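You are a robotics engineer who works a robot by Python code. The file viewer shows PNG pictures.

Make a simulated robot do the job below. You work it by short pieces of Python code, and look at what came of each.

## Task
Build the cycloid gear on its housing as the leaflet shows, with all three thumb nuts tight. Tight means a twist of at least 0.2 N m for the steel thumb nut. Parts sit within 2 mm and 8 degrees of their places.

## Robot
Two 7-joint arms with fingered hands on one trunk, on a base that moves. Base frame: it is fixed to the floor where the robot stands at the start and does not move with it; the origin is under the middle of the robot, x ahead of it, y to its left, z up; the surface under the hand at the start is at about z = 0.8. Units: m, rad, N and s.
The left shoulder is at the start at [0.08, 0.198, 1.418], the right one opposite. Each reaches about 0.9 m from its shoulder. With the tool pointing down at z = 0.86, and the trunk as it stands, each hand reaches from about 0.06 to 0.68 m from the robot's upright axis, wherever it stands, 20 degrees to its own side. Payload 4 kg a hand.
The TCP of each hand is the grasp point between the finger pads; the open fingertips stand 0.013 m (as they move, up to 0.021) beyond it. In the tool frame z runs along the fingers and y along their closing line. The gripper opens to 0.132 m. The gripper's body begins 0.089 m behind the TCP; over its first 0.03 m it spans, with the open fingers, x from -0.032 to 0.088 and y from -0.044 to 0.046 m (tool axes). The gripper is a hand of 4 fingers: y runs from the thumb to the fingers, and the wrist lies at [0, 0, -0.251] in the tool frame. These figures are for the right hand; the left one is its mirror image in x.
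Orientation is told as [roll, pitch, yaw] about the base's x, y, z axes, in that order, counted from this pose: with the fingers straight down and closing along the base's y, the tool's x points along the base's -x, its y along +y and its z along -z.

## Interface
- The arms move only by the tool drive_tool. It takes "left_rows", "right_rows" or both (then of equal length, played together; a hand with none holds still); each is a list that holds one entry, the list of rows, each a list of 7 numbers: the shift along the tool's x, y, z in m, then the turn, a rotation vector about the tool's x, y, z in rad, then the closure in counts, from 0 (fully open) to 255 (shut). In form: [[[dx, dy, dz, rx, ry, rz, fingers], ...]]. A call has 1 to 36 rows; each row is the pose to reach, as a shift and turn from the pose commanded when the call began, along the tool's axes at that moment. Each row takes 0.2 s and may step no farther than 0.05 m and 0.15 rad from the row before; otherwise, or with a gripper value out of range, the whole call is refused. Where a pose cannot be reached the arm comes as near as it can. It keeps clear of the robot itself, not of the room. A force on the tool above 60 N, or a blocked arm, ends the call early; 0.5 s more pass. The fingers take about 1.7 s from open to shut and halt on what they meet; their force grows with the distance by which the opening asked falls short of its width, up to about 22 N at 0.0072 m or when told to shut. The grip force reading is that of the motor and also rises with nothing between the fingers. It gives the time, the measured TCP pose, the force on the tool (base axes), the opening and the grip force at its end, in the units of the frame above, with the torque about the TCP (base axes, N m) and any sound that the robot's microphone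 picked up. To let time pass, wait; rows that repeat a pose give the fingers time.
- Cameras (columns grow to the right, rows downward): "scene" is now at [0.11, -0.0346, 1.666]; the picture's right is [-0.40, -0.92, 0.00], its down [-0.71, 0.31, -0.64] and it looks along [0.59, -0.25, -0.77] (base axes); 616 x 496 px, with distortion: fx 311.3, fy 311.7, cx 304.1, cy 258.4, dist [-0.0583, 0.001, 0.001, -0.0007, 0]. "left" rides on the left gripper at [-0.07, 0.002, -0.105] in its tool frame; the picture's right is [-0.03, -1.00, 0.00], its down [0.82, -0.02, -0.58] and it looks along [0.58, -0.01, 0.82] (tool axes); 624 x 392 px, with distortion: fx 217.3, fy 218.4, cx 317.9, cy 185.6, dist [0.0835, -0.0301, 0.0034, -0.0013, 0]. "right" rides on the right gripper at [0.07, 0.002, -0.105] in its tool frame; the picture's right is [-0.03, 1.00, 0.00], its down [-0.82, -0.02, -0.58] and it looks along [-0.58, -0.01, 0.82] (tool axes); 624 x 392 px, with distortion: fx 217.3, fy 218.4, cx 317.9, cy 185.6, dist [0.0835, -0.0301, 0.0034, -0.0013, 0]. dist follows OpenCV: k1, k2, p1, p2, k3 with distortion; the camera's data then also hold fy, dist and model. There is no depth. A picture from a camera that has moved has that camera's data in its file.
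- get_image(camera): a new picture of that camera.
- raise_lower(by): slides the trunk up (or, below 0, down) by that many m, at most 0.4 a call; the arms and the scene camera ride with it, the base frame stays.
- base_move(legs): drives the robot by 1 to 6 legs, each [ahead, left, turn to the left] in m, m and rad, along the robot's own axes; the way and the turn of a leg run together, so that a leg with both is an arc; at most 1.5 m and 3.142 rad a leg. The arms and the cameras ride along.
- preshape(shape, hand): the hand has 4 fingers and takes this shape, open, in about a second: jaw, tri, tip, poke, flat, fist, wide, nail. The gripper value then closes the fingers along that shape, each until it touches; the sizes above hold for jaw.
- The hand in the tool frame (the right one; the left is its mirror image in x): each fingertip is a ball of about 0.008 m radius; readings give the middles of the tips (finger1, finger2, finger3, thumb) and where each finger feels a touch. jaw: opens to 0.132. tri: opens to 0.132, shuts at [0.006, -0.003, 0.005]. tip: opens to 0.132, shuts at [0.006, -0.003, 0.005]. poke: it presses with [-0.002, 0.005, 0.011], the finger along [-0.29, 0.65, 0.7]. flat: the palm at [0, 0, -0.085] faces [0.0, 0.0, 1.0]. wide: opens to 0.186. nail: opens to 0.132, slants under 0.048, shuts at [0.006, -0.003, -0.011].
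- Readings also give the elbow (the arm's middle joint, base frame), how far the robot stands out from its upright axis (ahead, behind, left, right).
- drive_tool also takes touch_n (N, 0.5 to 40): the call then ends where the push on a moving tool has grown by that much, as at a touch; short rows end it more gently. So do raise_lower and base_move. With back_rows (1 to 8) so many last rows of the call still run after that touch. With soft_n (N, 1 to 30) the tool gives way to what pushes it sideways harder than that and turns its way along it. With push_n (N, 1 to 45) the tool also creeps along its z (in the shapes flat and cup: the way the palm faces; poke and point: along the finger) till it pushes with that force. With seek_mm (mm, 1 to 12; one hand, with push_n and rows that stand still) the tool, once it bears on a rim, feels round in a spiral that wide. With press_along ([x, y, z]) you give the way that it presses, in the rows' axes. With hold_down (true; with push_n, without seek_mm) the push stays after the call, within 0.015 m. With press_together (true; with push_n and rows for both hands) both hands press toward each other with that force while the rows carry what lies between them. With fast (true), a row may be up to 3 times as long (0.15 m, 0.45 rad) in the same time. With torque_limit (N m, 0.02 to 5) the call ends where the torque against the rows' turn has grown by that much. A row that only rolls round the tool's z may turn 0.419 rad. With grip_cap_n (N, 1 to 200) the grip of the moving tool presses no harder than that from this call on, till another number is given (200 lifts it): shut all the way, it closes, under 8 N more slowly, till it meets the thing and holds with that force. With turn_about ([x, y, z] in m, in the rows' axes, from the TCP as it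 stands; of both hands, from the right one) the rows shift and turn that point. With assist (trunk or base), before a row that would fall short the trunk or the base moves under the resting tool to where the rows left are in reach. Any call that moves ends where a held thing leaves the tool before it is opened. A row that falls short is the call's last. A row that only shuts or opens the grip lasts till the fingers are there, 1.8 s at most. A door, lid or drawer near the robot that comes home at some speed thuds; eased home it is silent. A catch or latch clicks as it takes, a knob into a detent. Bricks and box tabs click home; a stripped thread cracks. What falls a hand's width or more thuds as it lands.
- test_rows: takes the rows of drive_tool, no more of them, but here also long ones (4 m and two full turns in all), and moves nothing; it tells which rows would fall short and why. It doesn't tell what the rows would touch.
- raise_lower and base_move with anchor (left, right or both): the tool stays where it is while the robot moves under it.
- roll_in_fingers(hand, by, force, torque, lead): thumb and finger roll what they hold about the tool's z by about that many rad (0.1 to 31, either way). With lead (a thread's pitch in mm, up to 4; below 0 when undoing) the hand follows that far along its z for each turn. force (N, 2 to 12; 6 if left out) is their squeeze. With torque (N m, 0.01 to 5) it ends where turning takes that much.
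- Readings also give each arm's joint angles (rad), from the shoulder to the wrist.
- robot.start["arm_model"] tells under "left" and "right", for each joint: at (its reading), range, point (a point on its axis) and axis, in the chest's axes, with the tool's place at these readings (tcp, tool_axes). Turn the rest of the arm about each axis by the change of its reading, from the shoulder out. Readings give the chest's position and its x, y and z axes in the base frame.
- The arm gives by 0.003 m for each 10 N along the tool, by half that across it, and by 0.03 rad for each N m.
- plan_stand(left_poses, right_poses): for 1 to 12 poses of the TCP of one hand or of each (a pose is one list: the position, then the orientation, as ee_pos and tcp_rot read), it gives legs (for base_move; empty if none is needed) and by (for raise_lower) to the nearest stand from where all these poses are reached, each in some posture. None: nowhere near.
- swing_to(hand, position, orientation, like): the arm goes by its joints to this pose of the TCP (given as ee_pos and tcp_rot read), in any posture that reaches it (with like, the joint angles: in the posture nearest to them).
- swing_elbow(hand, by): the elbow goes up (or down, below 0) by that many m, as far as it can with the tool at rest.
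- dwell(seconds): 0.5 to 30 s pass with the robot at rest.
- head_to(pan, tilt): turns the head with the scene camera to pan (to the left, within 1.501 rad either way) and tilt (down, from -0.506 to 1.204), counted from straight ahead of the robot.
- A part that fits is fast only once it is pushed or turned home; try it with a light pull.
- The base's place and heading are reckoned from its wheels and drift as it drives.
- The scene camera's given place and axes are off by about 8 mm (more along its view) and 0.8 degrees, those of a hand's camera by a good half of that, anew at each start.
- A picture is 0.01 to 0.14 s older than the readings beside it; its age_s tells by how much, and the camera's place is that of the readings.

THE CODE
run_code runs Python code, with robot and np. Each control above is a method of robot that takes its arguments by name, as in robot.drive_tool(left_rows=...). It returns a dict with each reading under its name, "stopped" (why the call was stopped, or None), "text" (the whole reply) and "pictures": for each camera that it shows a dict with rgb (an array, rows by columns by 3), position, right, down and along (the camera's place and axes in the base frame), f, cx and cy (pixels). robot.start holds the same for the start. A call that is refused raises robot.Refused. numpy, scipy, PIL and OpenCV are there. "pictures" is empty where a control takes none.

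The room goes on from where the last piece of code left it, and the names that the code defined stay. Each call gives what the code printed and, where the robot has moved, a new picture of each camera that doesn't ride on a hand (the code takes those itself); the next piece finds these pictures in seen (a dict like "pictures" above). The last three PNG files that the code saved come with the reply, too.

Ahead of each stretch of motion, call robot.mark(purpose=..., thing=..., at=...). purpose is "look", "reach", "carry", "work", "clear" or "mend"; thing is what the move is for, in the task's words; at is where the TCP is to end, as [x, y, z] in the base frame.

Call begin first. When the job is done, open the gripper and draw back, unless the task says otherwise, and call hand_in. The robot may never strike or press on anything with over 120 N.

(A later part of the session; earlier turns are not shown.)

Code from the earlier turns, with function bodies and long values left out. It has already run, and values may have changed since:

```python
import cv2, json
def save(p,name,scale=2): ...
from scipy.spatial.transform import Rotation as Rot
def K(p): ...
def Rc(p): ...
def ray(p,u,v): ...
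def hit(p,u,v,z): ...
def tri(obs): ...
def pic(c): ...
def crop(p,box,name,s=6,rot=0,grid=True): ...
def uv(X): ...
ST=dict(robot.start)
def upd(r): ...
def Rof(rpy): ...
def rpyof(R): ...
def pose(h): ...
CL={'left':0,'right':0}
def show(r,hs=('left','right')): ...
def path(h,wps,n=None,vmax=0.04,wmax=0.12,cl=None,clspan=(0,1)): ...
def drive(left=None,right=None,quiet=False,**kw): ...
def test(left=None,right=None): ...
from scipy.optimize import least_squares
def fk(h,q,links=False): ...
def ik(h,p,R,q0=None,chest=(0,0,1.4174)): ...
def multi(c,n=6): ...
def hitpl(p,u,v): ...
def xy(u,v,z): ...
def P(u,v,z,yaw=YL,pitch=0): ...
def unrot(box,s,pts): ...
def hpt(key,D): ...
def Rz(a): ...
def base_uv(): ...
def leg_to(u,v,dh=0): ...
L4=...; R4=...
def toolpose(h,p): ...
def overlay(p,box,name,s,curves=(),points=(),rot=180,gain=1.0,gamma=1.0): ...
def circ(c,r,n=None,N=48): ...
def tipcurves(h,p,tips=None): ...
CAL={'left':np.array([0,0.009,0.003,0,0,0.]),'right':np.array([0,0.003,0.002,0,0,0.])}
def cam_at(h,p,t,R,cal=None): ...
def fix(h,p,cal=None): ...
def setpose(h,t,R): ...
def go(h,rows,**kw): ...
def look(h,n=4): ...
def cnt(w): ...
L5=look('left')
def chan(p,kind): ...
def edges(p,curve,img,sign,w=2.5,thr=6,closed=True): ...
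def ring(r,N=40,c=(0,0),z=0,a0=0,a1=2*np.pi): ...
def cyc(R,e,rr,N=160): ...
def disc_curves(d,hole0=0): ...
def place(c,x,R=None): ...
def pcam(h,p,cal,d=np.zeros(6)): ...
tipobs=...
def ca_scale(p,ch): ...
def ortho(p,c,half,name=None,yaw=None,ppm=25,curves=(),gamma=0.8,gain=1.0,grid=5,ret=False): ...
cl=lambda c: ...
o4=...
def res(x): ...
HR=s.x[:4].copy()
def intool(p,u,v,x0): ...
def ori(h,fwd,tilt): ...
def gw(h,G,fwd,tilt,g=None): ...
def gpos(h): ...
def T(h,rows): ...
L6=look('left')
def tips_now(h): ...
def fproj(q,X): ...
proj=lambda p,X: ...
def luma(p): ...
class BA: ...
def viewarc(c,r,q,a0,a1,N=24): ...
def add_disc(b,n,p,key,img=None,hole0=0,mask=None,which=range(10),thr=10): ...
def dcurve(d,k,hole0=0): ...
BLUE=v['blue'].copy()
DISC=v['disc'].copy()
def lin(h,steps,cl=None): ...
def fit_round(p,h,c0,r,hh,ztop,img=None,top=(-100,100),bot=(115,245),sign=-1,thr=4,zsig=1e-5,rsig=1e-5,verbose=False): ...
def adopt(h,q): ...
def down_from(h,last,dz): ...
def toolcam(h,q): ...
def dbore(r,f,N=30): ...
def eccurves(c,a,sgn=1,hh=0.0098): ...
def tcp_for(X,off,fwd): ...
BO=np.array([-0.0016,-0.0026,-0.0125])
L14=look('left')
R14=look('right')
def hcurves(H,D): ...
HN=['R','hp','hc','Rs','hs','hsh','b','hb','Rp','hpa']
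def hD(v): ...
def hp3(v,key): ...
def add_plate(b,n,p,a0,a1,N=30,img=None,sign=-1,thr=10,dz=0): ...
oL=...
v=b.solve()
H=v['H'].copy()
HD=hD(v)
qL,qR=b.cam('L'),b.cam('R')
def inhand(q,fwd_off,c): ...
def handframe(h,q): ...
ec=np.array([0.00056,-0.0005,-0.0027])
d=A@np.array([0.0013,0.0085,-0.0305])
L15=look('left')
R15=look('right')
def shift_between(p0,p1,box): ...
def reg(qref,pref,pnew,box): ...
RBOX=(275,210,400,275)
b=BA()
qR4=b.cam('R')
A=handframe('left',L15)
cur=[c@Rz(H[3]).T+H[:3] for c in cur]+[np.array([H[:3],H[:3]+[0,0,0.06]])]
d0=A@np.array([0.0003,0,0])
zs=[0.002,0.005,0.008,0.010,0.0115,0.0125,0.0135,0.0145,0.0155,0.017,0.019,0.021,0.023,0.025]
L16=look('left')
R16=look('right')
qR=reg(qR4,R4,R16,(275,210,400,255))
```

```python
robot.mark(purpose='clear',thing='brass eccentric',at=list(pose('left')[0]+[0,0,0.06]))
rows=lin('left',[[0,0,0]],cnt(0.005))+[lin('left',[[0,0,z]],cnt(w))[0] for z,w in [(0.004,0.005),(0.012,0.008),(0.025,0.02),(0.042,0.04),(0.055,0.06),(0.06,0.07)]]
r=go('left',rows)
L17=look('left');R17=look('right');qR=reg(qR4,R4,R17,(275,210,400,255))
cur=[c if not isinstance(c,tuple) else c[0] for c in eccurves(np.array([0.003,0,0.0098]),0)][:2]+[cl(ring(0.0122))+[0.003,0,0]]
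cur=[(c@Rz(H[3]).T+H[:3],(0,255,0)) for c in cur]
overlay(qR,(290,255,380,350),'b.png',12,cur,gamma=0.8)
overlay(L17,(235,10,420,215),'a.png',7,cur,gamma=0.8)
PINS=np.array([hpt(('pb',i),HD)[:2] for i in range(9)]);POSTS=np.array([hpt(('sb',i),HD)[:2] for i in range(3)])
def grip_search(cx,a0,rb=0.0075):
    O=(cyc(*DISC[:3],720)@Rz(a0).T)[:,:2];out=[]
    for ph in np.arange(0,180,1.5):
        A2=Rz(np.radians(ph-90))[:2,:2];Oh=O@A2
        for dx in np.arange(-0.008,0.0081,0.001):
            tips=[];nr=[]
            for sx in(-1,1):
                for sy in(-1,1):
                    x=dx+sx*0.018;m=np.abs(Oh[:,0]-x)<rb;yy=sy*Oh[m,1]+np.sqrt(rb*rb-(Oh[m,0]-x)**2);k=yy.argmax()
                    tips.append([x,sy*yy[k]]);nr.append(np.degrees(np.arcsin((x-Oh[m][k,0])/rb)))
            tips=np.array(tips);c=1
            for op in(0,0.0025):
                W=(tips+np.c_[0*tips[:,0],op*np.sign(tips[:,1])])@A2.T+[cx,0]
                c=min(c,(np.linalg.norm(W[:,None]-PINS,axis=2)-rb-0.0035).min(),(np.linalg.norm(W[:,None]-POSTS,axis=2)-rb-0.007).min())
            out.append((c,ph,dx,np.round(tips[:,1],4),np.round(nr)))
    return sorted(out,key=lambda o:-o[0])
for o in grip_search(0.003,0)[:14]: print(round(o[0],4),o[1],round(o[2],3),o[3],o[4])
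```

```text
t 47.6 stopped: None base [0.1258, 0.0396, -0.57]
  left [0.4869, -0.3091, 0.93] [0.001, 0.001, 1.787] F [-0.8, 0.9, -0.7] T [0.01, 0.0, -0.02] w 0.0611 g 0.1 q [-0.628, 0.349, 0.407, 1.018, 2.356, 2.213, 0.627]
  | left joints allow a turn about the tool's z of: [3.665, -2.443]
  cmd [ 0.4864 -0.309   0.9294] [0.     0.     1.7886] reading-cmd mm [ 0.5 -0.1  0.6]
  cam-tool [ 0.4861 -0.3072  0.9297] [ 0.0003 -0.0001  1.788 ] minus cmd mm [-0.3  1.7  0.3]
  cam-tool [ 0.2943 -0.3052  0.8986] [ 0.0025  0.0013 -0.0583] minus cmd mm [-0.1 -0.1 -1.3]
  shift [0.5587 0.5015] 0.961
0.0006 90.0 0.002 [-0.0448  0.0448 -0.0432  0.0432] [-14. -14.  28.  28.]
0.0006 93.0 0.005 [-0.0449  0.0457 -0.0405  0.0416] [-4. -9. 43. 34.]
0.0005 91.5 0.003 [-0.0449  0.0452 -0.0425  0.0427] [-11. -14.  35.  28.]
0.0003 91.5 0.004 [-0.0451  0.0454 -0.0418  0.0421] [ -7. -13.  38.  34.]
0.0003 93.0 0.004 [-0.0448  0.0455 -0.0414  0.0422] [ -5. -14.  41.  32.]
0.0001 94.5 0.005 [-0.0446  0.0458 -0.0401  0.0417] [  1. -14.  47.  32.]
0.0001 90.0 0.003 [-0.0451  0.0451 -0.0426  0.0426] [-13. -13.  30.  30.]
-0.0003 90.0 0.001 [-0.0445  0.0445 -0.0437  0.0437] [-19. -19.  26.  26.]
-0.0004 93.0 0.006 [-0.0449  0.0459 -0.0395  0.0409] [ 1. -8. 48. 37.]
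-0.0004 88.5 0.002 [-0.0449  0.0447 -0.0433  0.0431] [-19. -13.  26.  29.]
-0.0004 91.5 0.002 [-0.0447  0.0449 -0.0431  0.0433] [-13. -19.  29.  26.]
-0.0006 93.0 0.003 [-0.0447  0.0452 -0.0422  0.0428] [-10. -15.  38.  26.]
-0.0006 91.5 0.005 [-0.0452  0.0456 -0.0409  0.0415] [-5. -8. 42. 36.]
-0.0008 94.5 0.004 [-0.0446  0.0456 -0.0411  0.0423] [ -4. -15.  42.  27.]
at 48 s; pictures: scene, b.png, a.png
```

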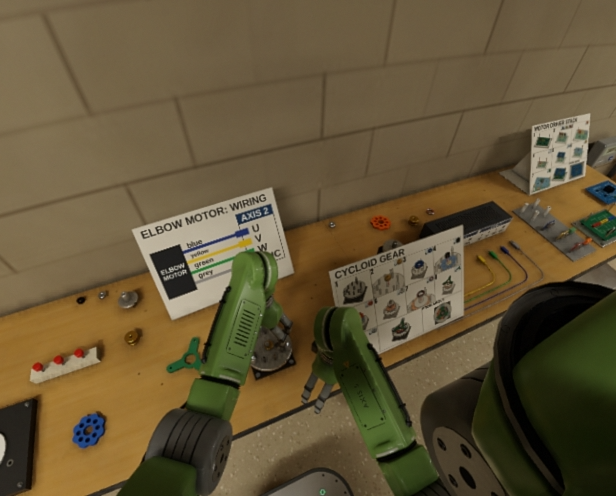

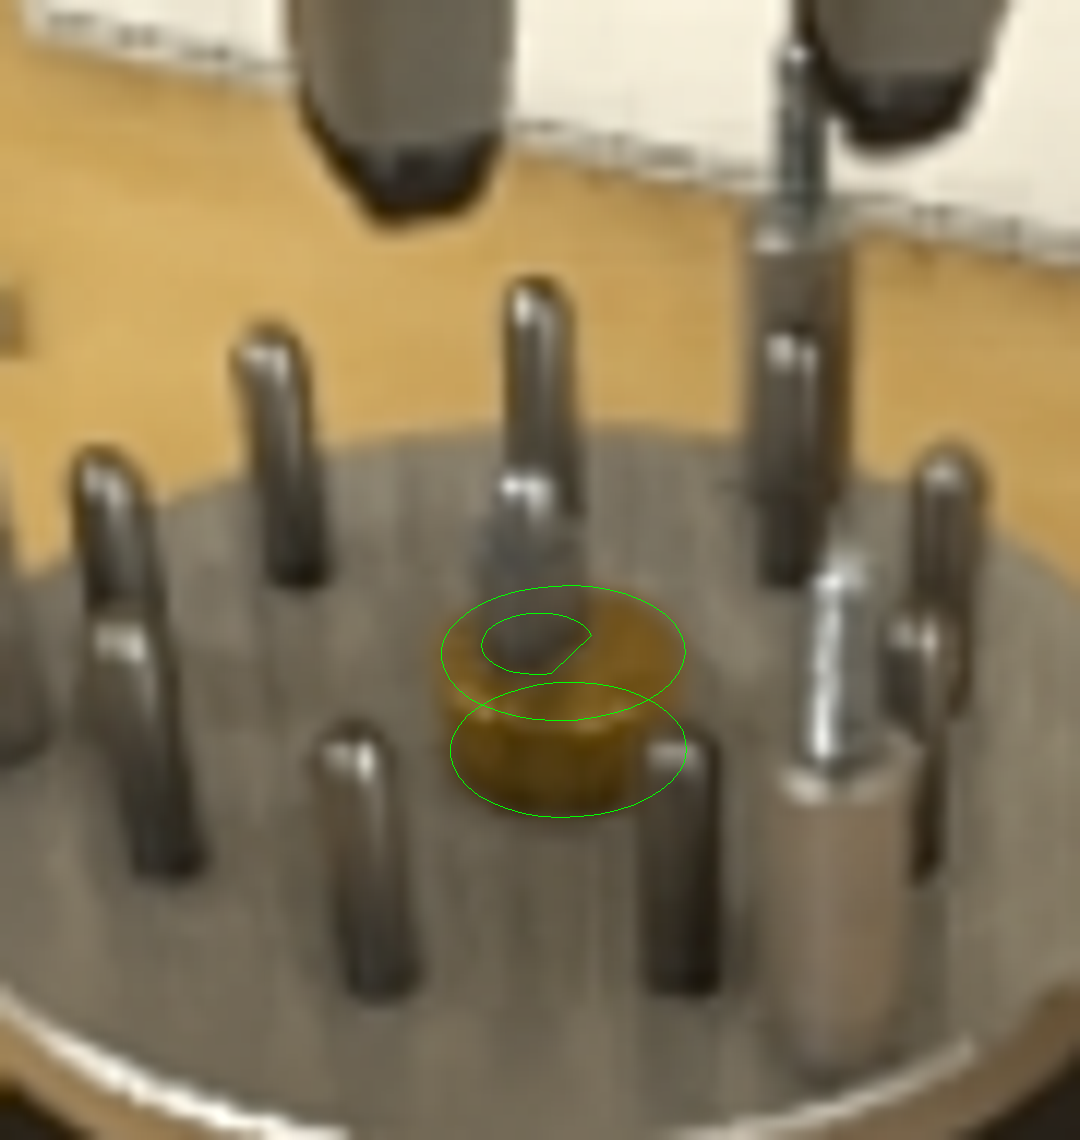

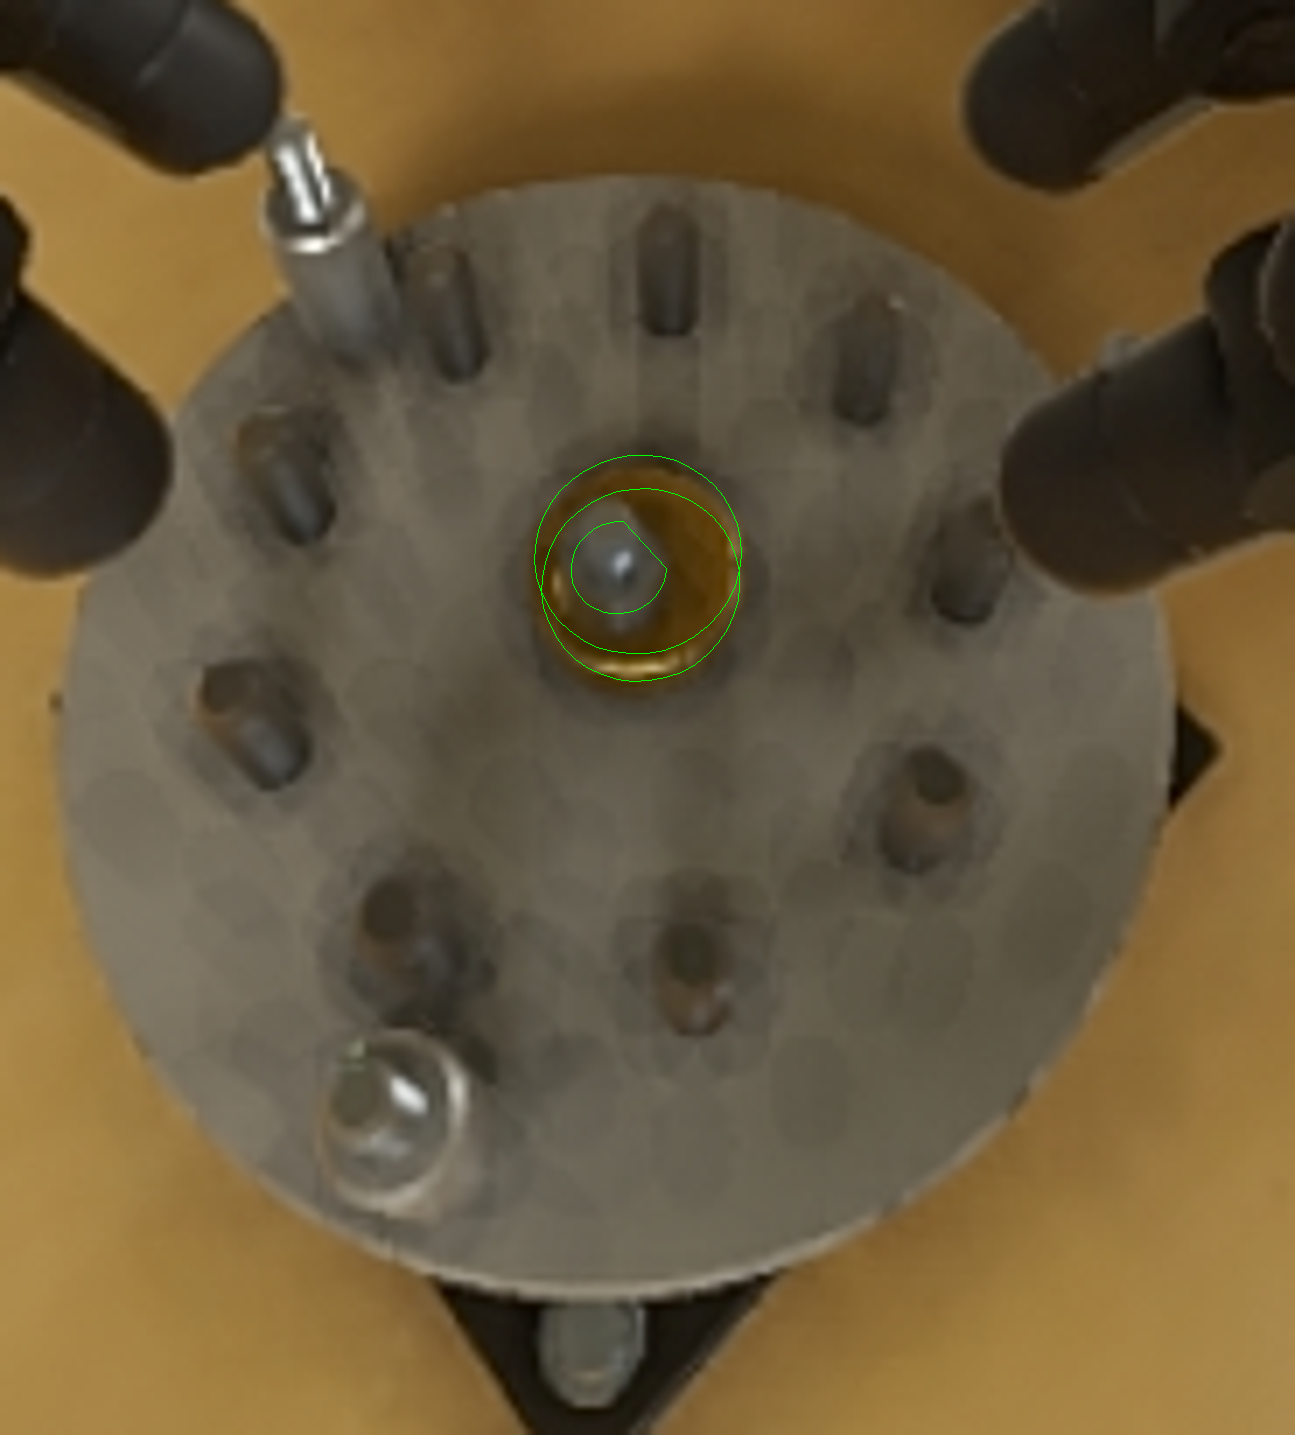

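```python
def shape(h,s):
    keep=pose('left'),pose('right');r=upd(robot.preshape(shape=s,hand=h));CL[h]=0;setpose('left',*keep[0]);setpose('right',*keep[1]);return r
fw=BLUE[3]+np.pi/2-np.pi/4
tg=tcp_for(BLUE[:3],[0,-0.002,-0.003],fw)
robot.mark(purpose='reach',thing='blue disc',at=list(tg))
shape('left','jaw')
p0=pose('left')[0];hv=tg+[0,0,0.028]
rows=path('left',[(p0+(hv-p0)*[.5,.5,0]+[0,0,-0.005],ori('left',fw,0)),(p0+(hv-p0)*[.93,.93,.5],ori('left',fw,0)),(hv,ori('left',fw,0))],cl=cnt(0.096),clspan=(0,0.6))
print(len(rows),T('left',rows))
r=go('left',rows);print(r['left_fingertips'])
L18=look('left')
overlay(L18,(0,0,624,392),'a.png',2,tipcurves('left',L18['raw'])+[place(c,BLUE) for c,_ in disc_curves(DISC)],gamma=0.8)
```

```text
14 every row is in reach
t 52.4 stopped: None base [0.1258, 0.0396, -0.57]
  left [0.7389, 0.1138, 0.8429] [0.003, -0.004, 1.698] F [-0.3, -0.1, 0.2] T [-0.02, 0.0, 0.01] w 0.0954 g 0.1 q [0.457, 0.094, 0.459, 1.054, 2.496, 1.967, -0.407]
  | left joints allow a turn about the tool's z of: [2.618, -3.316]
  cmd [0.7379 0.1145 0.844 ] [0.    0.    1.702] reading-cmd mm [ 1.  -0.7 -1.1]
[[-0.0178, 0.056, 0.0048], [0.0186, 0.0563, 0.005], [0.018, -0.0561, 0.0044], [-0.02, -0.0563, 0.0049]]
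  cam-tool [0.7393 0.1142 0.8441] [ 0.004  -0.0015  1.7001] minus cmd mm [ 1.3 -0.2  0.1]
at 52 s; pictures: scene, a.png
```

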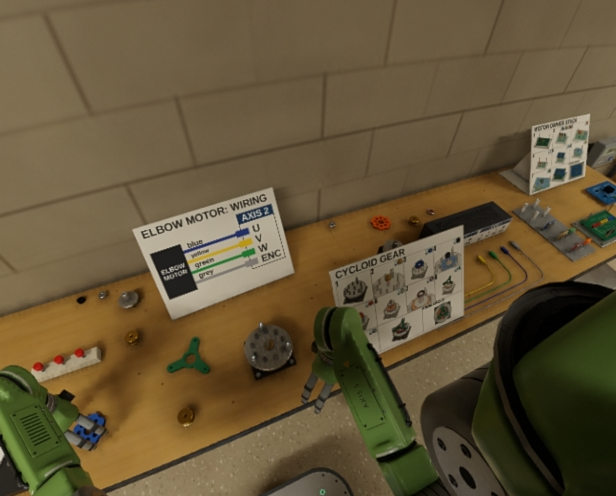

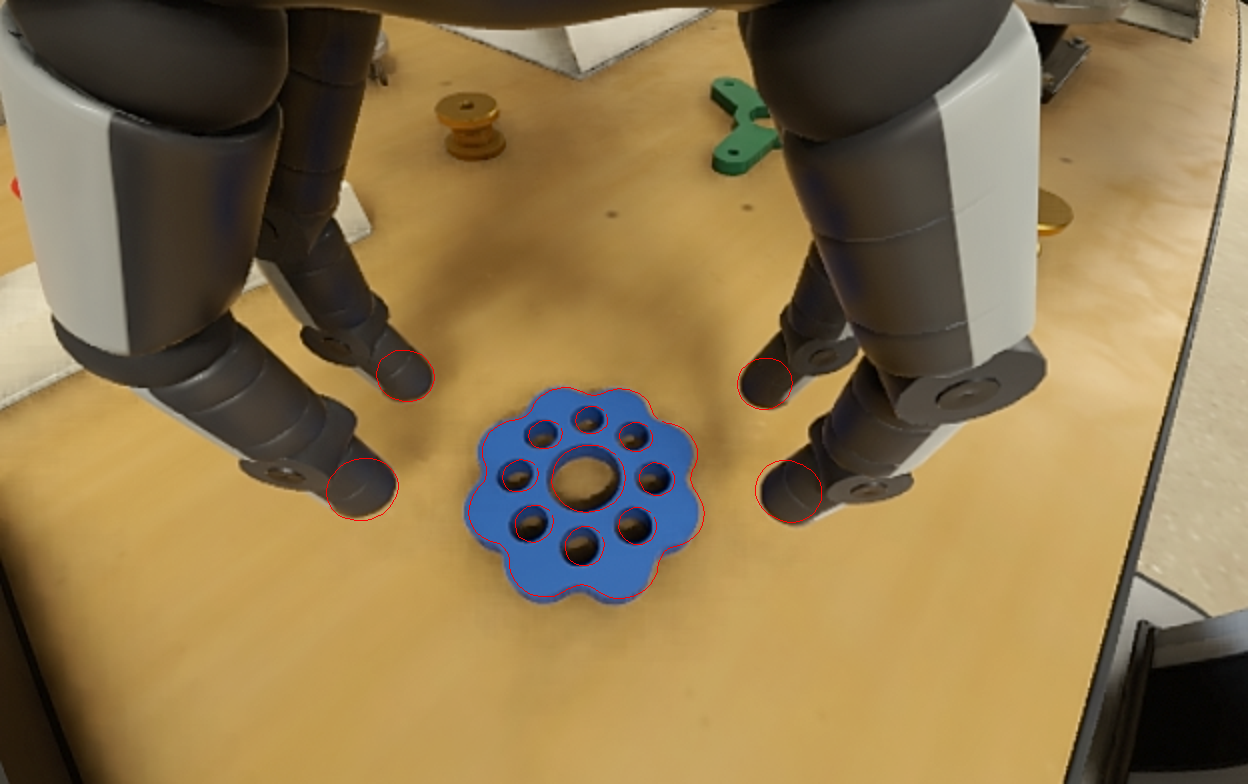

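```python
b=BA();b.var('calleft',np.zeros(6),[.006]*3+[.008]*3);b.v['calleft']=CAL['left'].copy()
b.var('blue',BLUE,[.01,.01,.01,.1]);b.var('disc',DISC,[1e-5,.002,.002,.002,.002,.002]);b.v['disc'][0]=b.pr['disc'][0][0]=0.042;b.var('thk',[0.009],.002)
for n,p in dict(L4=L4,L5=L5,L6=L6,L18=L18).items():
    b.pic(n,'left',p);add_disc(b,n,p,'blue',img=luma(p),which=range(2,10),thr=8);add_disc(b,n,p,'blue',which=[0,1])
for n,p in dict(L5=L5,L6=L6).items():
    b.edge(n,lambda v,q:(place(cyc(*v['disc'][:3],120),v['blue'])-[0,0,v['thk'][0]])[np.r_[100:120,0:4]],luma(p),-1,thr=15,closed=False)
for k,u in tipobs.items(): b.point('L5',lambda v,q,k=k:q['t']+q['R']@np.array(k),u,0.8)
v=b.solve((3,2,1.2))
```

```text
calleft [ 0.0018  0.0078  0.0021 -0.003  -0.0065  0.0029] +- [0.45 0.35 0.59 1.66 1.87 3.31]
blue [ 0.7389  0.1165  0.8126 -2.2252] +- [0.47 0.44 0.68 3.41]
disc [0.042  0.0028 0.0044 0.0234 0.0061 0.0126] +- [0.01 0.04 0.11 0.08 0.03 0.06]
thk [0.0096] +- [0.16]
dL4 [-0.      0.0002 -0.      0.0004  0.     -0.    ] +- [0.43 0.41 0.46 1.38 1.38 1.41]
dL5 [ 0.0006 -0.      0.001  -0.0004 -0.0004 -0.0003] +- [0.34 0.34 0.35 1.35 1.37 1.25]
dL6 [-0.0001 -0.0002 -0.0002 -0.      0.0008  0.0003] +- [0.37 0.32 0.37 1.39 1.41 1.29]
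dL18 [-0.0005 -0.     -0.0008 -0.0001 -0.0002 -0.0003] +- [0.39 0.39 0.34 1.45 1.44 1.3 ]
edge med 0.3 968
pt rms 0.65 0.9
at 52 s; pictures: none, as the robot has not moved
```

```python
CAL['left']=v['calleft'].copy();BLUE=v['blue'].copy();DISC=v['disc'].copy();q=b.cam('L18');adopt('left',q)
tg=tcp_for(BLUE[:3],[0,-0.002,0],fw);tg[2]=0.8185
rows=path('left',[(tg,ori('left',fw,0))],cl=cnt(0.086),n=4)
rows+=down_from('left',rows[-1],[0.001,0.002,0.0028,0.0036,0.0044,0.0052,0.006])
r=go('left',rows,touch_n=2.5);print(r['left_fingertips'])
L19=look('left')
def disc_in_hand(h,p,x0,which=range(10),hole0=0,img=None,tiltsig=0.02,zsig=0.003,ws=(4,2.5,1.2),img2=None):
    """pose of a disc in the hand frame: x,y,z,yaw, tilt x, tilt y"""
    q=toolcam(h,p);x=np.array(x0,float);mu=x.copy();sg=np.array([.01,.01,zsig,.2,tiltsig,tiltsig])
    Rm=lambda x:Rot.from_rotvec([x[4],x[5],0]).as_matrix()@Rz(x[3])
    im1=luma(p) if img is None else img;im2=chan(p,'B') if img2 is None else img2
    for w in ws:
        ob=[(k,)+edges(q,place(dcurve(DISC,k,hole0),x,Rm(x)),im1 if k>1 else im2,1 if k==0 else -1,w,10) for k in which]
        def res(x):
            r=np.concatenate([np.sum((proj(q,place(dcurve(DISC,k,hole0)[i],x,Rm(x)))-pt)*n,1) for k,i,pt,n in ob if len(i)])/0.4
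            return np.r_[0.7*np.sign(r)*np.sqrt(np.log1p(r*r)),(x-mu)/sg]
        s=least_squares(res,x,x_scale=0.001);x=s.x
    print('  disc in hand mm',(x[:3]*1000).round(2),'deg',np.degrees(x[3:]).round(2),'med',np.median(np.abs(s.fun)).round(2),len(s.fun))
    return x,q,[place(cl(dcurve(DISC,k,hole0)),x,Rm(x)) for k in range(10)]
xh,q,cur=disc_in_hand('left',L19,[0,-0.002,-0.003,0,0,0])
overlay(q,(180,70,490,270),'a.png',5,cur,gamma=0.8)
```

```text
t 55.3 stopped: stopped in row 11 (left hand): the force on the tool changed by as much as was asked; the commanded pose now lies on the row's line, as far along as the tool got base [0.1258, 0.0396, -0.571]
  left [0.7378, 0.1141, 0.8145] [0.003, -0.004, 1.698] F [-0.8, 0.1, 0.3] T [-0.01, 0.02, 0.02] w 0.0862 g 0.0 q [0.456, 0.134, 0.384, 1.005, 2.555, 1.848, -0.347]
  | left joints allow a turn about the tool's z of: [2.618, -3.316]
  | stopped in row 11 (left hand): the force on the tool changed by as much as was asked; the commanded pose now lies on the row's line, as far along as the tool got
[[-0.0173, 0.051, 0.0054], [0.0183, 0.0519, 0.0052], [0.018, -0.0516, 0.0053], [-0.018, -0.0509, 0.0051]]
  cam-tool [0.7384 0.1136 0.815 ] [ 0.003  -0.002   1.6996] minus cmd mm [ 0.6 -0.5  0.5]
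  disc in hand mm [-1.08 -2.4  -2.76] deg [0.13 0.44 0.21] med 0.32 277
at 55 s; pictures: scene, a.png
```

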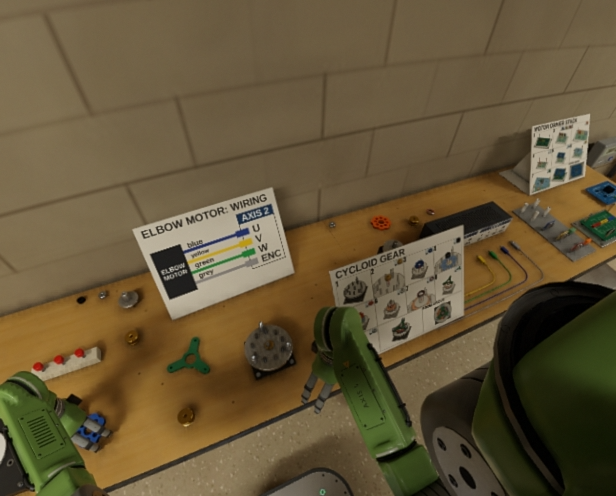

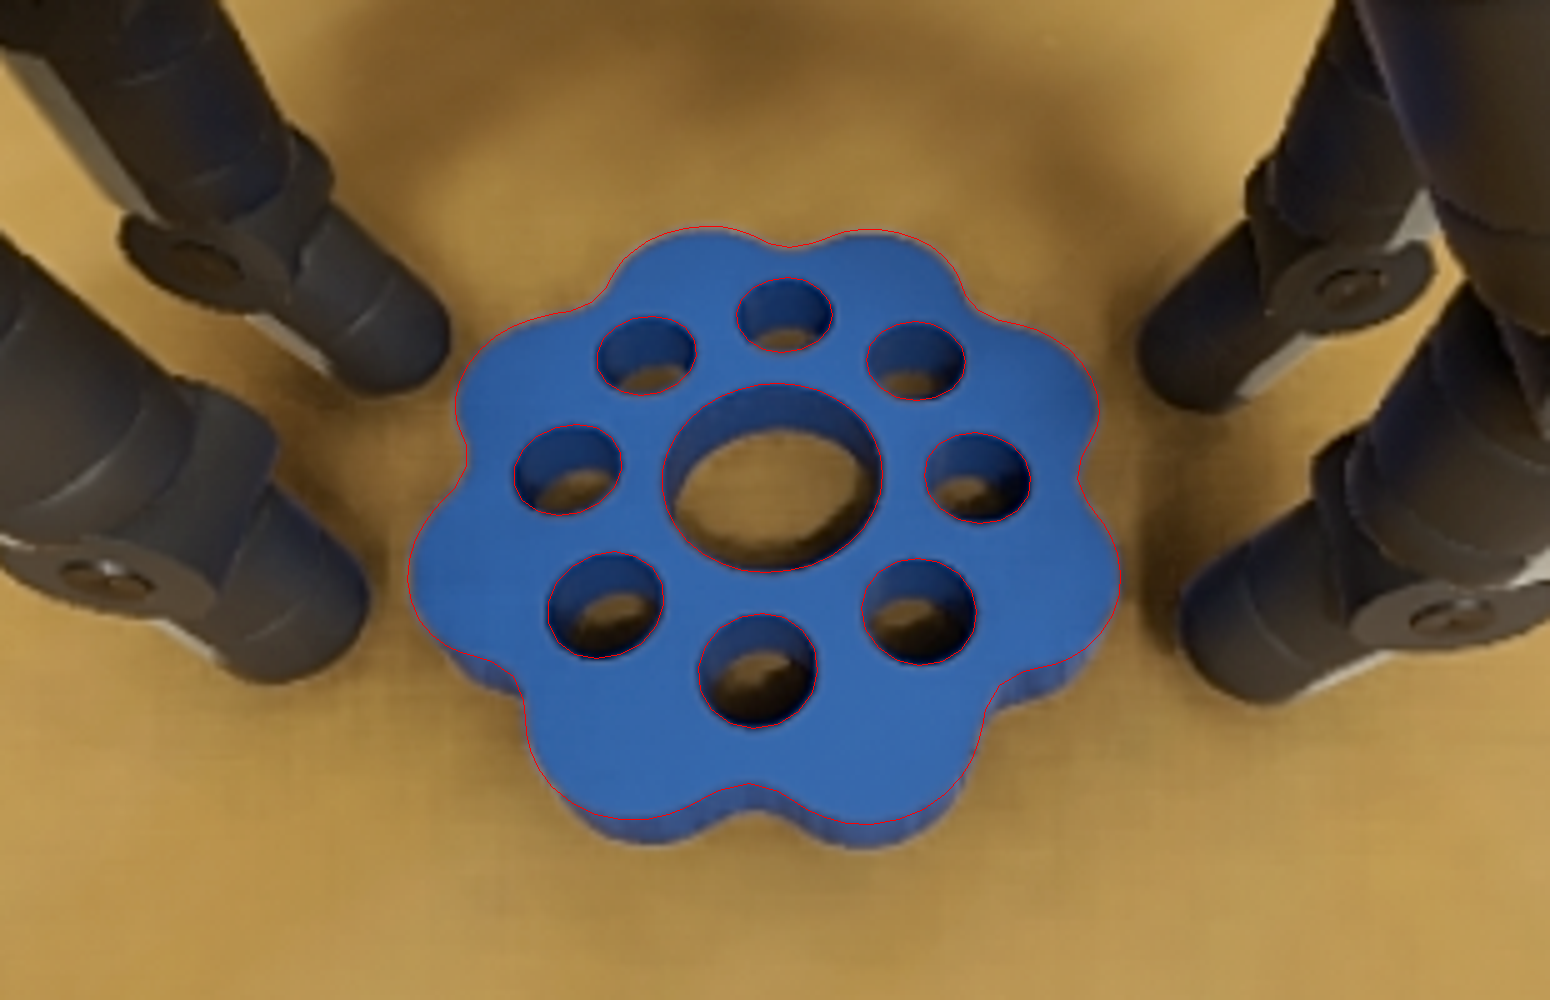

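```python
A=handframe('left',L19);d=A@[-0.001,-0.0004,0]
r=go('left',lin('left',[d])+lin('left',[d,d],255),grip_cap_n=7,push_n=2);print(r['left_fingertips'])
robot.mark(purpose='carry',thing='blue disc',at=list(H[:3]+[0,0,0.018]))
r=go('left',lin('left',[[0,0,0],[0,0,0.004],[0,0,0.012]],255),grip_cap_n=14);print(r['left_fingertips'])
L20=look('left')
xh,q,cur=disc_in_hand('left',L20,[0,-0.002,-0.003,0,0,0])
overlay(q,(180,70,490,270),'a.png',5,cur,gamma=0.8)
```

```text
t 57.0 stopped: None base [0.1258, 0.0396, -0.57]
  left [0.7385, 0.115, 0.8132] [0.001, -0.002, 1.698] F [0.2, 0.6, 1.9] T [-0.04, -0.07, 0.01] w 0.0689 g 6.7 q [0.457, 0.141, 0.38, 1.0, 2.559, 1.841, -0.346]
  | left_touch: [[-0.0158, 0.0354, 0.0046], [0.0146, 0.0368, 0.0076], [0.0162, -0.0398, 0.0069], [-0.0155, -0.038, 0.0051]]
  | left joints allow a turn about the tool's z of: [2.618, -3.316]
[[-0.0176, 0.0404, 0.005], [0.0178, 0.0408, 0.0057], [0.0191, -0.042, 0.0052], [-0.0182, -0.0432, 0.0056]]
t 58.1 stopped: None base [0.1258, 0.0396, -0.571]
  left [0.7386, 0.1146, 0.825] [0.003, -0.002, 1.698] F [-0.7, -0.2, -0.5] T [0.0, -0.01, 0.0] w 0.0668 g 13.6 q [0.457, 0.122, 0.41, 1.023, 2.534, 1.894, -0.37]
  | left_touch: [[-0.016, 0.0377, 0.0042], [0.0156, 0.0357, 0.0045], [0.017, -0.037, 0.0045], [-0.0159, -0.0378, 0.006]]
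  | left joints allow a turn about the tool's z of: [2.618, -3.316]
  cmd [0.7385 0.115  0.8252] [ 0.001 -0.002  1.698] reading-cmd mm [ 0.1 -0.4 -0.2]
[[-0.0176, 0.0404, 0.005], [0.0182, 0.0395, 0.0051], [0.0182, -0.0423, 0.0049], [-0.0187, -0.0417, 0.0052]]
  cam-tool [0.7399 0.1153 0.8251] [ 0.0015 -0.0012  1.7013] minus cmd mm [ 1.4  0.3 -0.1]
  disc in hand mm [-0.61 -1.55 -1.97] deg [ 0.61  0.37 -0.2 ] med 0.29 248
at 58 s; pictures: scene, a.png
```

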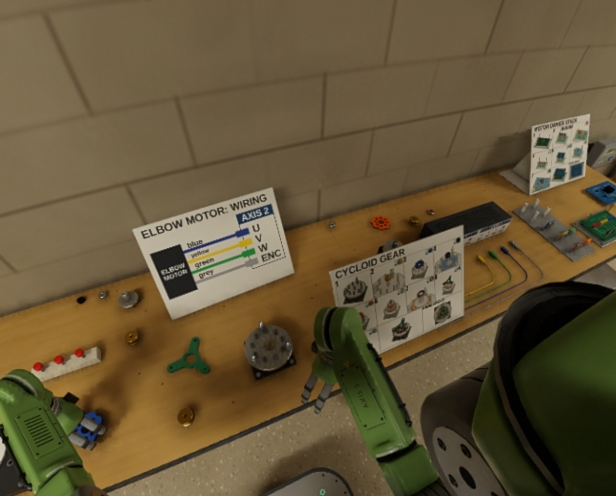

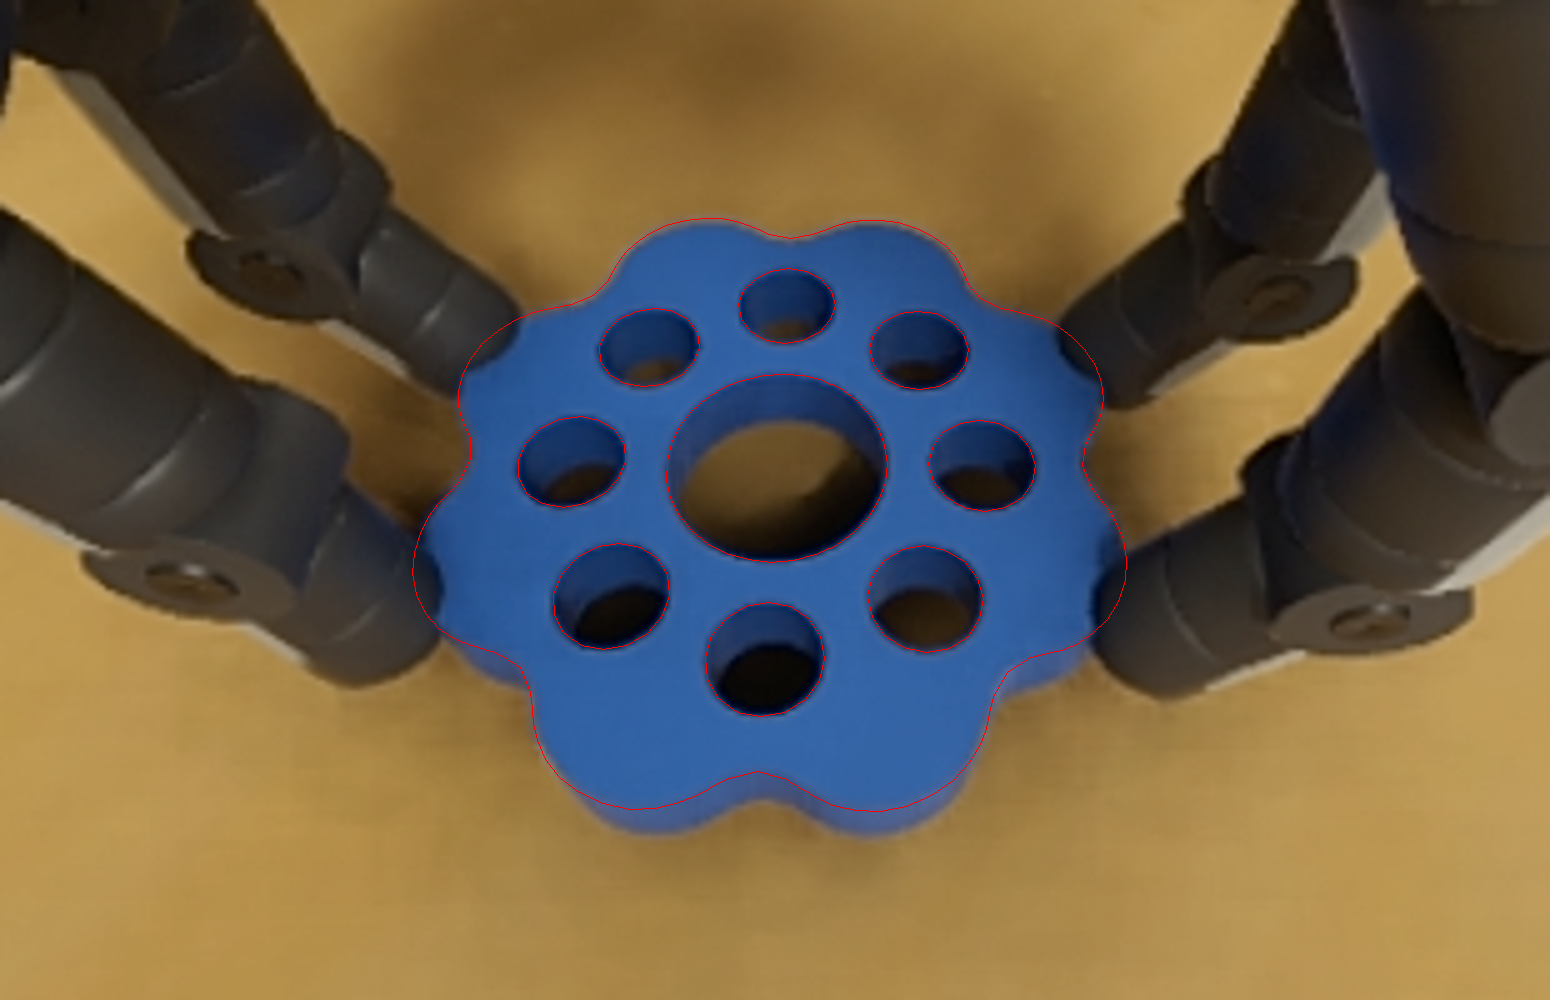

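```python
adopt('left',L20);XB=xh.copy()
HY=H[3];HF=HY+np.pi/2
fw=HF-np.pi/2-XB[3]
def hpos(x,y,z): return H[:3]+Rz(H[3])@np.array([x,y,z])
tg=tcp_for(hpos(0.003,0,0.050+0.0096),XB[:3],fw);p0=pose('left')[0];f0=ST['left_tcp_rot'][2]-np.pi
rows=path('left',[(p0+(tg-p0)*[.1,.1,0]+[0,0,0.055],ori('left',f0+0.15*(fw-f0),0)),(p0+(tg-p0)*[.55,.55,1]+[0,0,0.008],ori('left',f0+0.6*(fw-f0),0)),(tg,ori('left',fw,0))],vmax=0.035)
print(len(rows),T('left',rows))
r=go('left',rows)
L21=look('left');R21=look('right');qR=reg(qR4,R4,R21,(275,210,400,275))
xh,q,cur=disc_in_hand('left',L21,XB)
overlay(L21,(180,10,490,250),'a.png',5,hcurves(H,HD),gamma=0.8)
overlay(qR,(250,230,420,385),'b.png',7,[(cl(cyc(*DISC[:3]))@Rz(H[3]).T+hpos(0.003,0,z),(0,255,0)) for z in (0.05,0.0596)],gamma=0.8)
```

```text
15 every row is in reach
t 61.5 stopped: None base [0.1258, 0.0396, -0.57]
  left [0.4829, -0.311, 0.9161] [-0.001, -0.003, 0.974] F [-0.1, -0.2, -0.7] T [0.02, -0.01, -0.02] w 0.0667 g 14.0 q [-0.635, 0.333, 0.44, 0.951, 2.403, 2.135, -0.133]
  | left_touch: [[-0.0162, 0.0364, 0.0052], [0.0166, 0.0356, 0.0055], [0.0162, -0.0378, 0.0048], [-0.0172, -0.0379, 0.005]]
  | left joints allow a turn about the tool's z of: [2.967, -3.142]
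  cmd [ 0.4844 -0.3085  0.9135] [0.    0.    0.973] reading-cmd mm [-1.5 -2.5  2.6]
  cam-tool [ 0.4823 -0.3113  0.9159] [-0.      0.      0.9748] minus cmd mm [-2.2 -2.7  2.4]
  cam-tool [ 0.2941 -0.3055  0.8985] [ 0.0025  0.001  -0.0583] minus cmd mm [-0.3 -0.4 -1.4]
  shift [1.0578 0.5983] 0.931
  disc in hand mm [-0.84 -1.57 -1.89] deg [ 0.66 -0.   -0.45] med 0.29 208
at 61 s; pictures: scene, a.png, b.png
```

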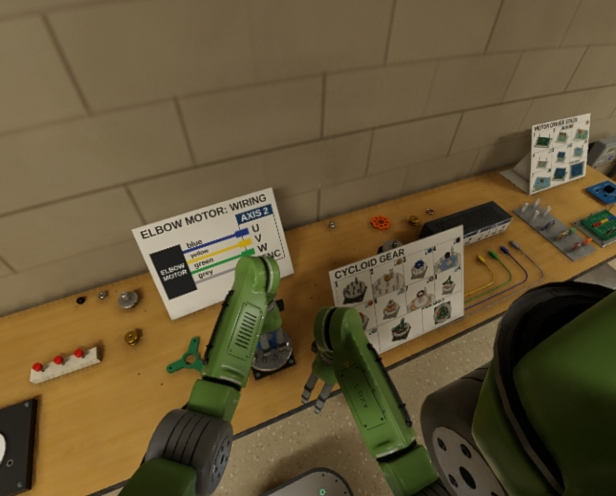

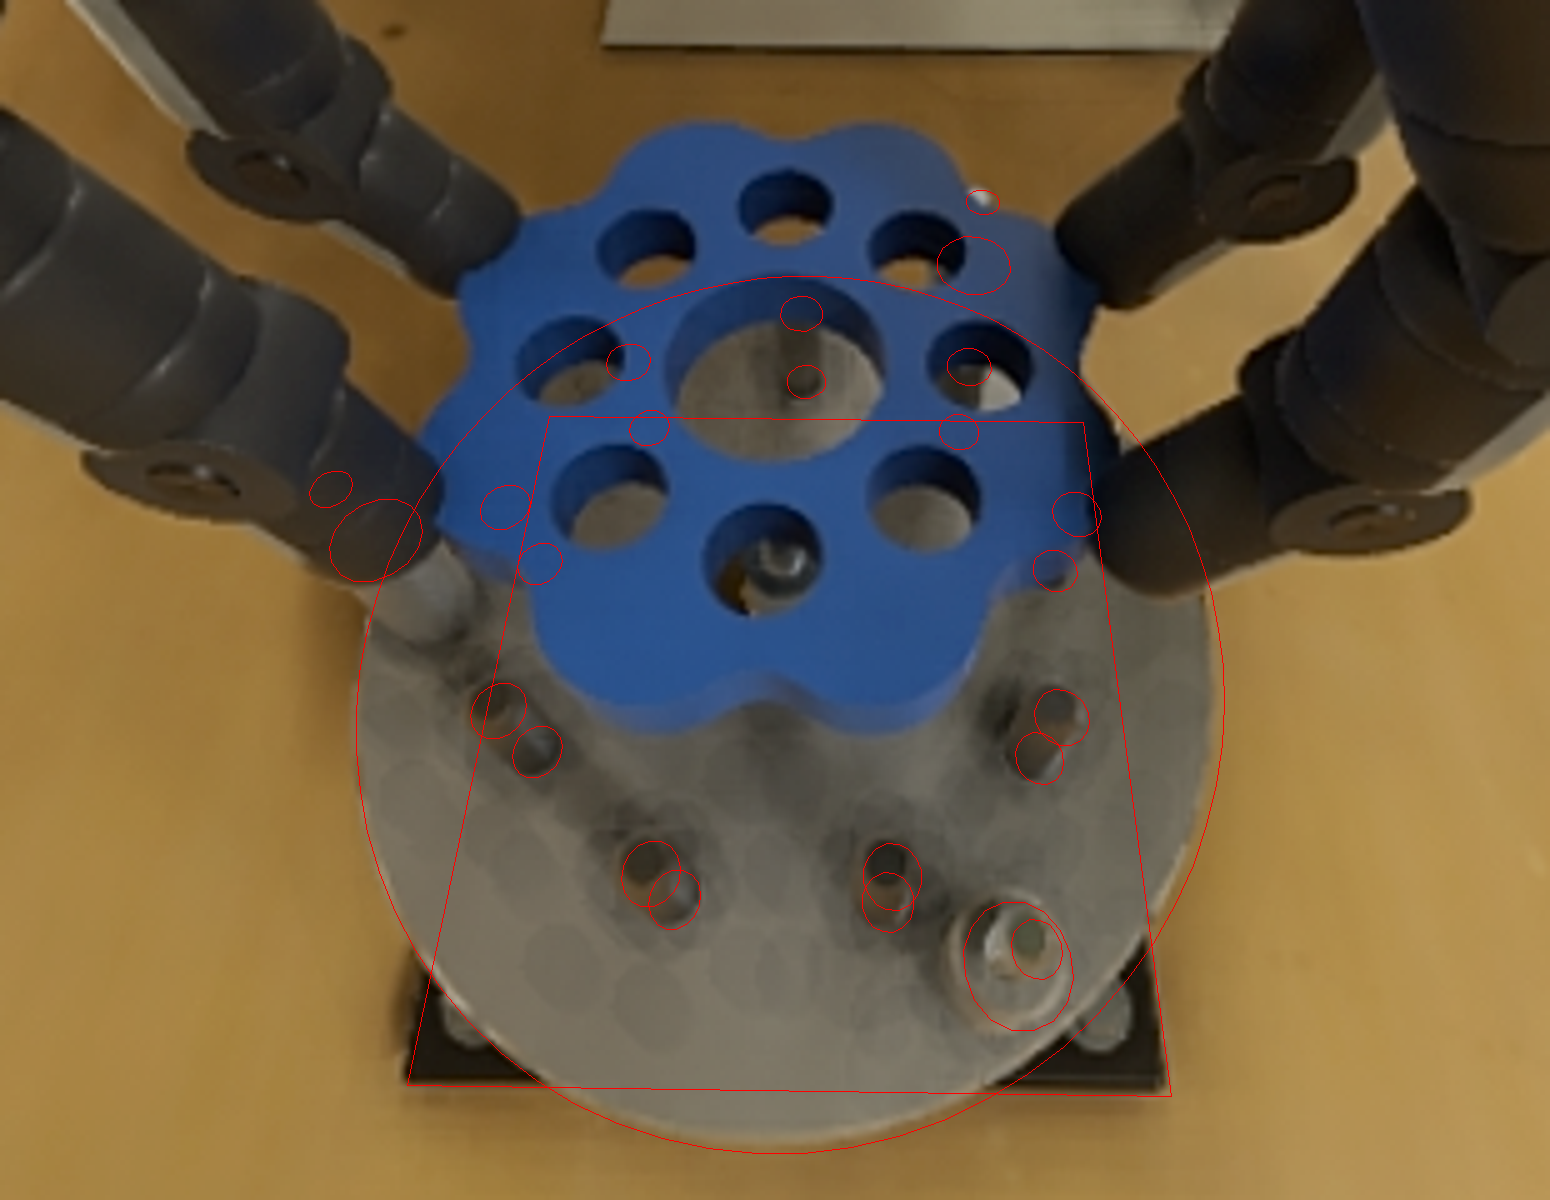

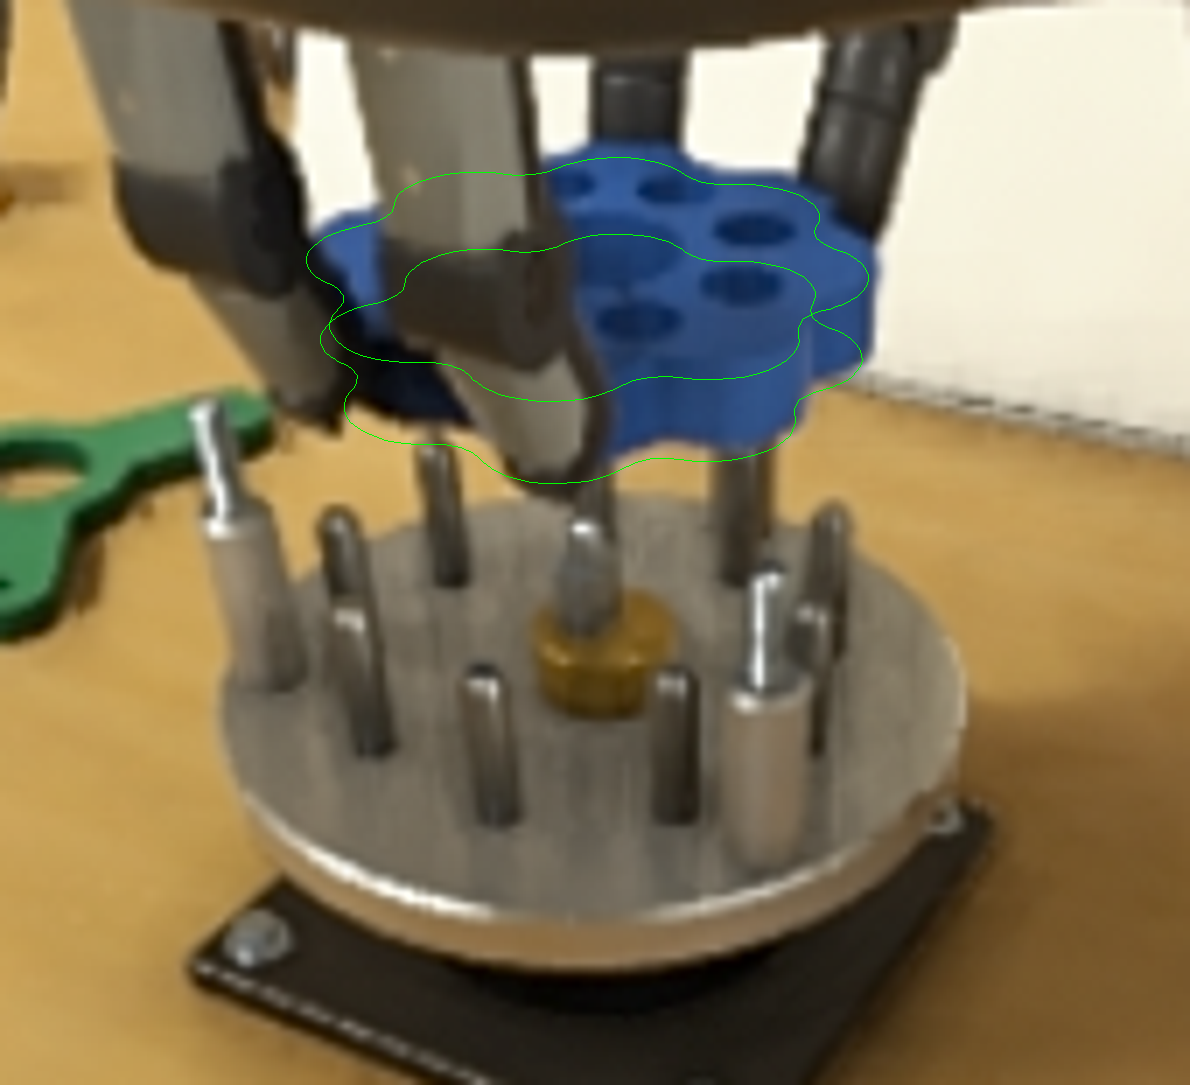

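```python
def locate(h,p,pts,arcs=(),lum_arcs=(),extra=None,sig=(0.01,0.0015),yawsig=0.02,verbose=False):
    """camera pose of picture p that agrees with the housing at H"""
    b=BA();b.var('H',H,1e-6);b.pic('p',h,p,sig);b.pr['dp'][1][5]=yawsig
    for k,u in pts.items(): b.point('p',lambda v,q,k=k:hp3(v,k),u,0.4 if k[0] in('pa','ss') else 0.7)
    if pts: b.solve(verbose=False)
    for a0,a1 in arcs: add_plate(b,'p',p,a0,a1,max(6,int((a1-a0)/3)))
    for a0,a1 in lum_arcs: b.edge('p',lambda v,q,a0=a0,a1=a1:viewarc(v['H'][:3],HD['Rp'],q,a0,a1,10),luma(p),1,closed=False)
    if extra: extra(b)
    v=b.solve((3,2,1.2),verbose=verbose);q=b.cam('p')
    print('  located: d mm',(v['dp']*1000).round(1),'sd',(b.sd['dp']*1000).round(2),'pt res',np.round(np.concatenate(b.pres),1) if b.pres else '');return q
def base_edge(b,p,i,t0,t1,N=8):
    b.edge('p',lambda v,q:hp3(v,('bc',i))+np.linspace(t0,t1,N)[:,None]*(hp3(v,('bc',(i+1)%4))-hp3(v,('bc',i))),luma(p),0,thr=15,closed=False)
pts=unrot((180,10,490,250),5,{('pa',4):(651,865),('pa',5):(889,862),('pa',3):(497,708),('pa',6):(1057,712),('st',1):(1028,940),('ss',1):(1008,958),('bc',1):(403,1084),('bc',2):(1165,1090),('pb',0):(802,382),('st',2):(981,198)})
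qL=locate('left',L21,pts,[(95,135),(155,205),(225,272)])
def in_housing(h,q,X):
    return Rz(H[3]).T@(q['t']+handframe(h,q)@np.array(X)-H[:3])
def hyaw(h,q): M=Rz(H[3]).T@handframe(h,q);return np.arctan2(M[1,0],M[0,0])
XB=(XB+xh)/2
print('disc top in housing mm',in_housing('left',qL,XB[:3])*1000,'yaw',np.degrees(hyaw('left',qL)+XB[3]))
overlay(qL,(230,10,430,200),'a.png',7,hcurves(H,HD),[hpos(0,0,0.027)],gamma=0.8)
cur=[(place(cl(dcurve(DISC,k)),XB)@handframe('left',qL).T+qL['t']-[0,0,dz],(0,255,0)) for k,dz in [(0,0),(0,0.0096)]+[(k,0) for k in range(1,10)]]
overlay(qR,(280,290,390,385),'b.png',11,cur,gamma=0.8)
```

```text
located: d mm [-0.   1.   3.3  0.8  0.2 -4.8] sd [0.13 0.11 0.33 1.38 1.37 2.26] pt res [ 2.   0.4 -0.3 -1.9  2.   3.  -1.2  2.9 -0.1 -0.5 -1.4  0.3 -3.   0.9  0.6  0.7 -0.3 -1.6  1.6 -4. ]
disc top in housing mm [ 5.6634 -0.7722 65.4119] yaw -90.14608485167626
at 61 s; pictures: a.png, b.png
```

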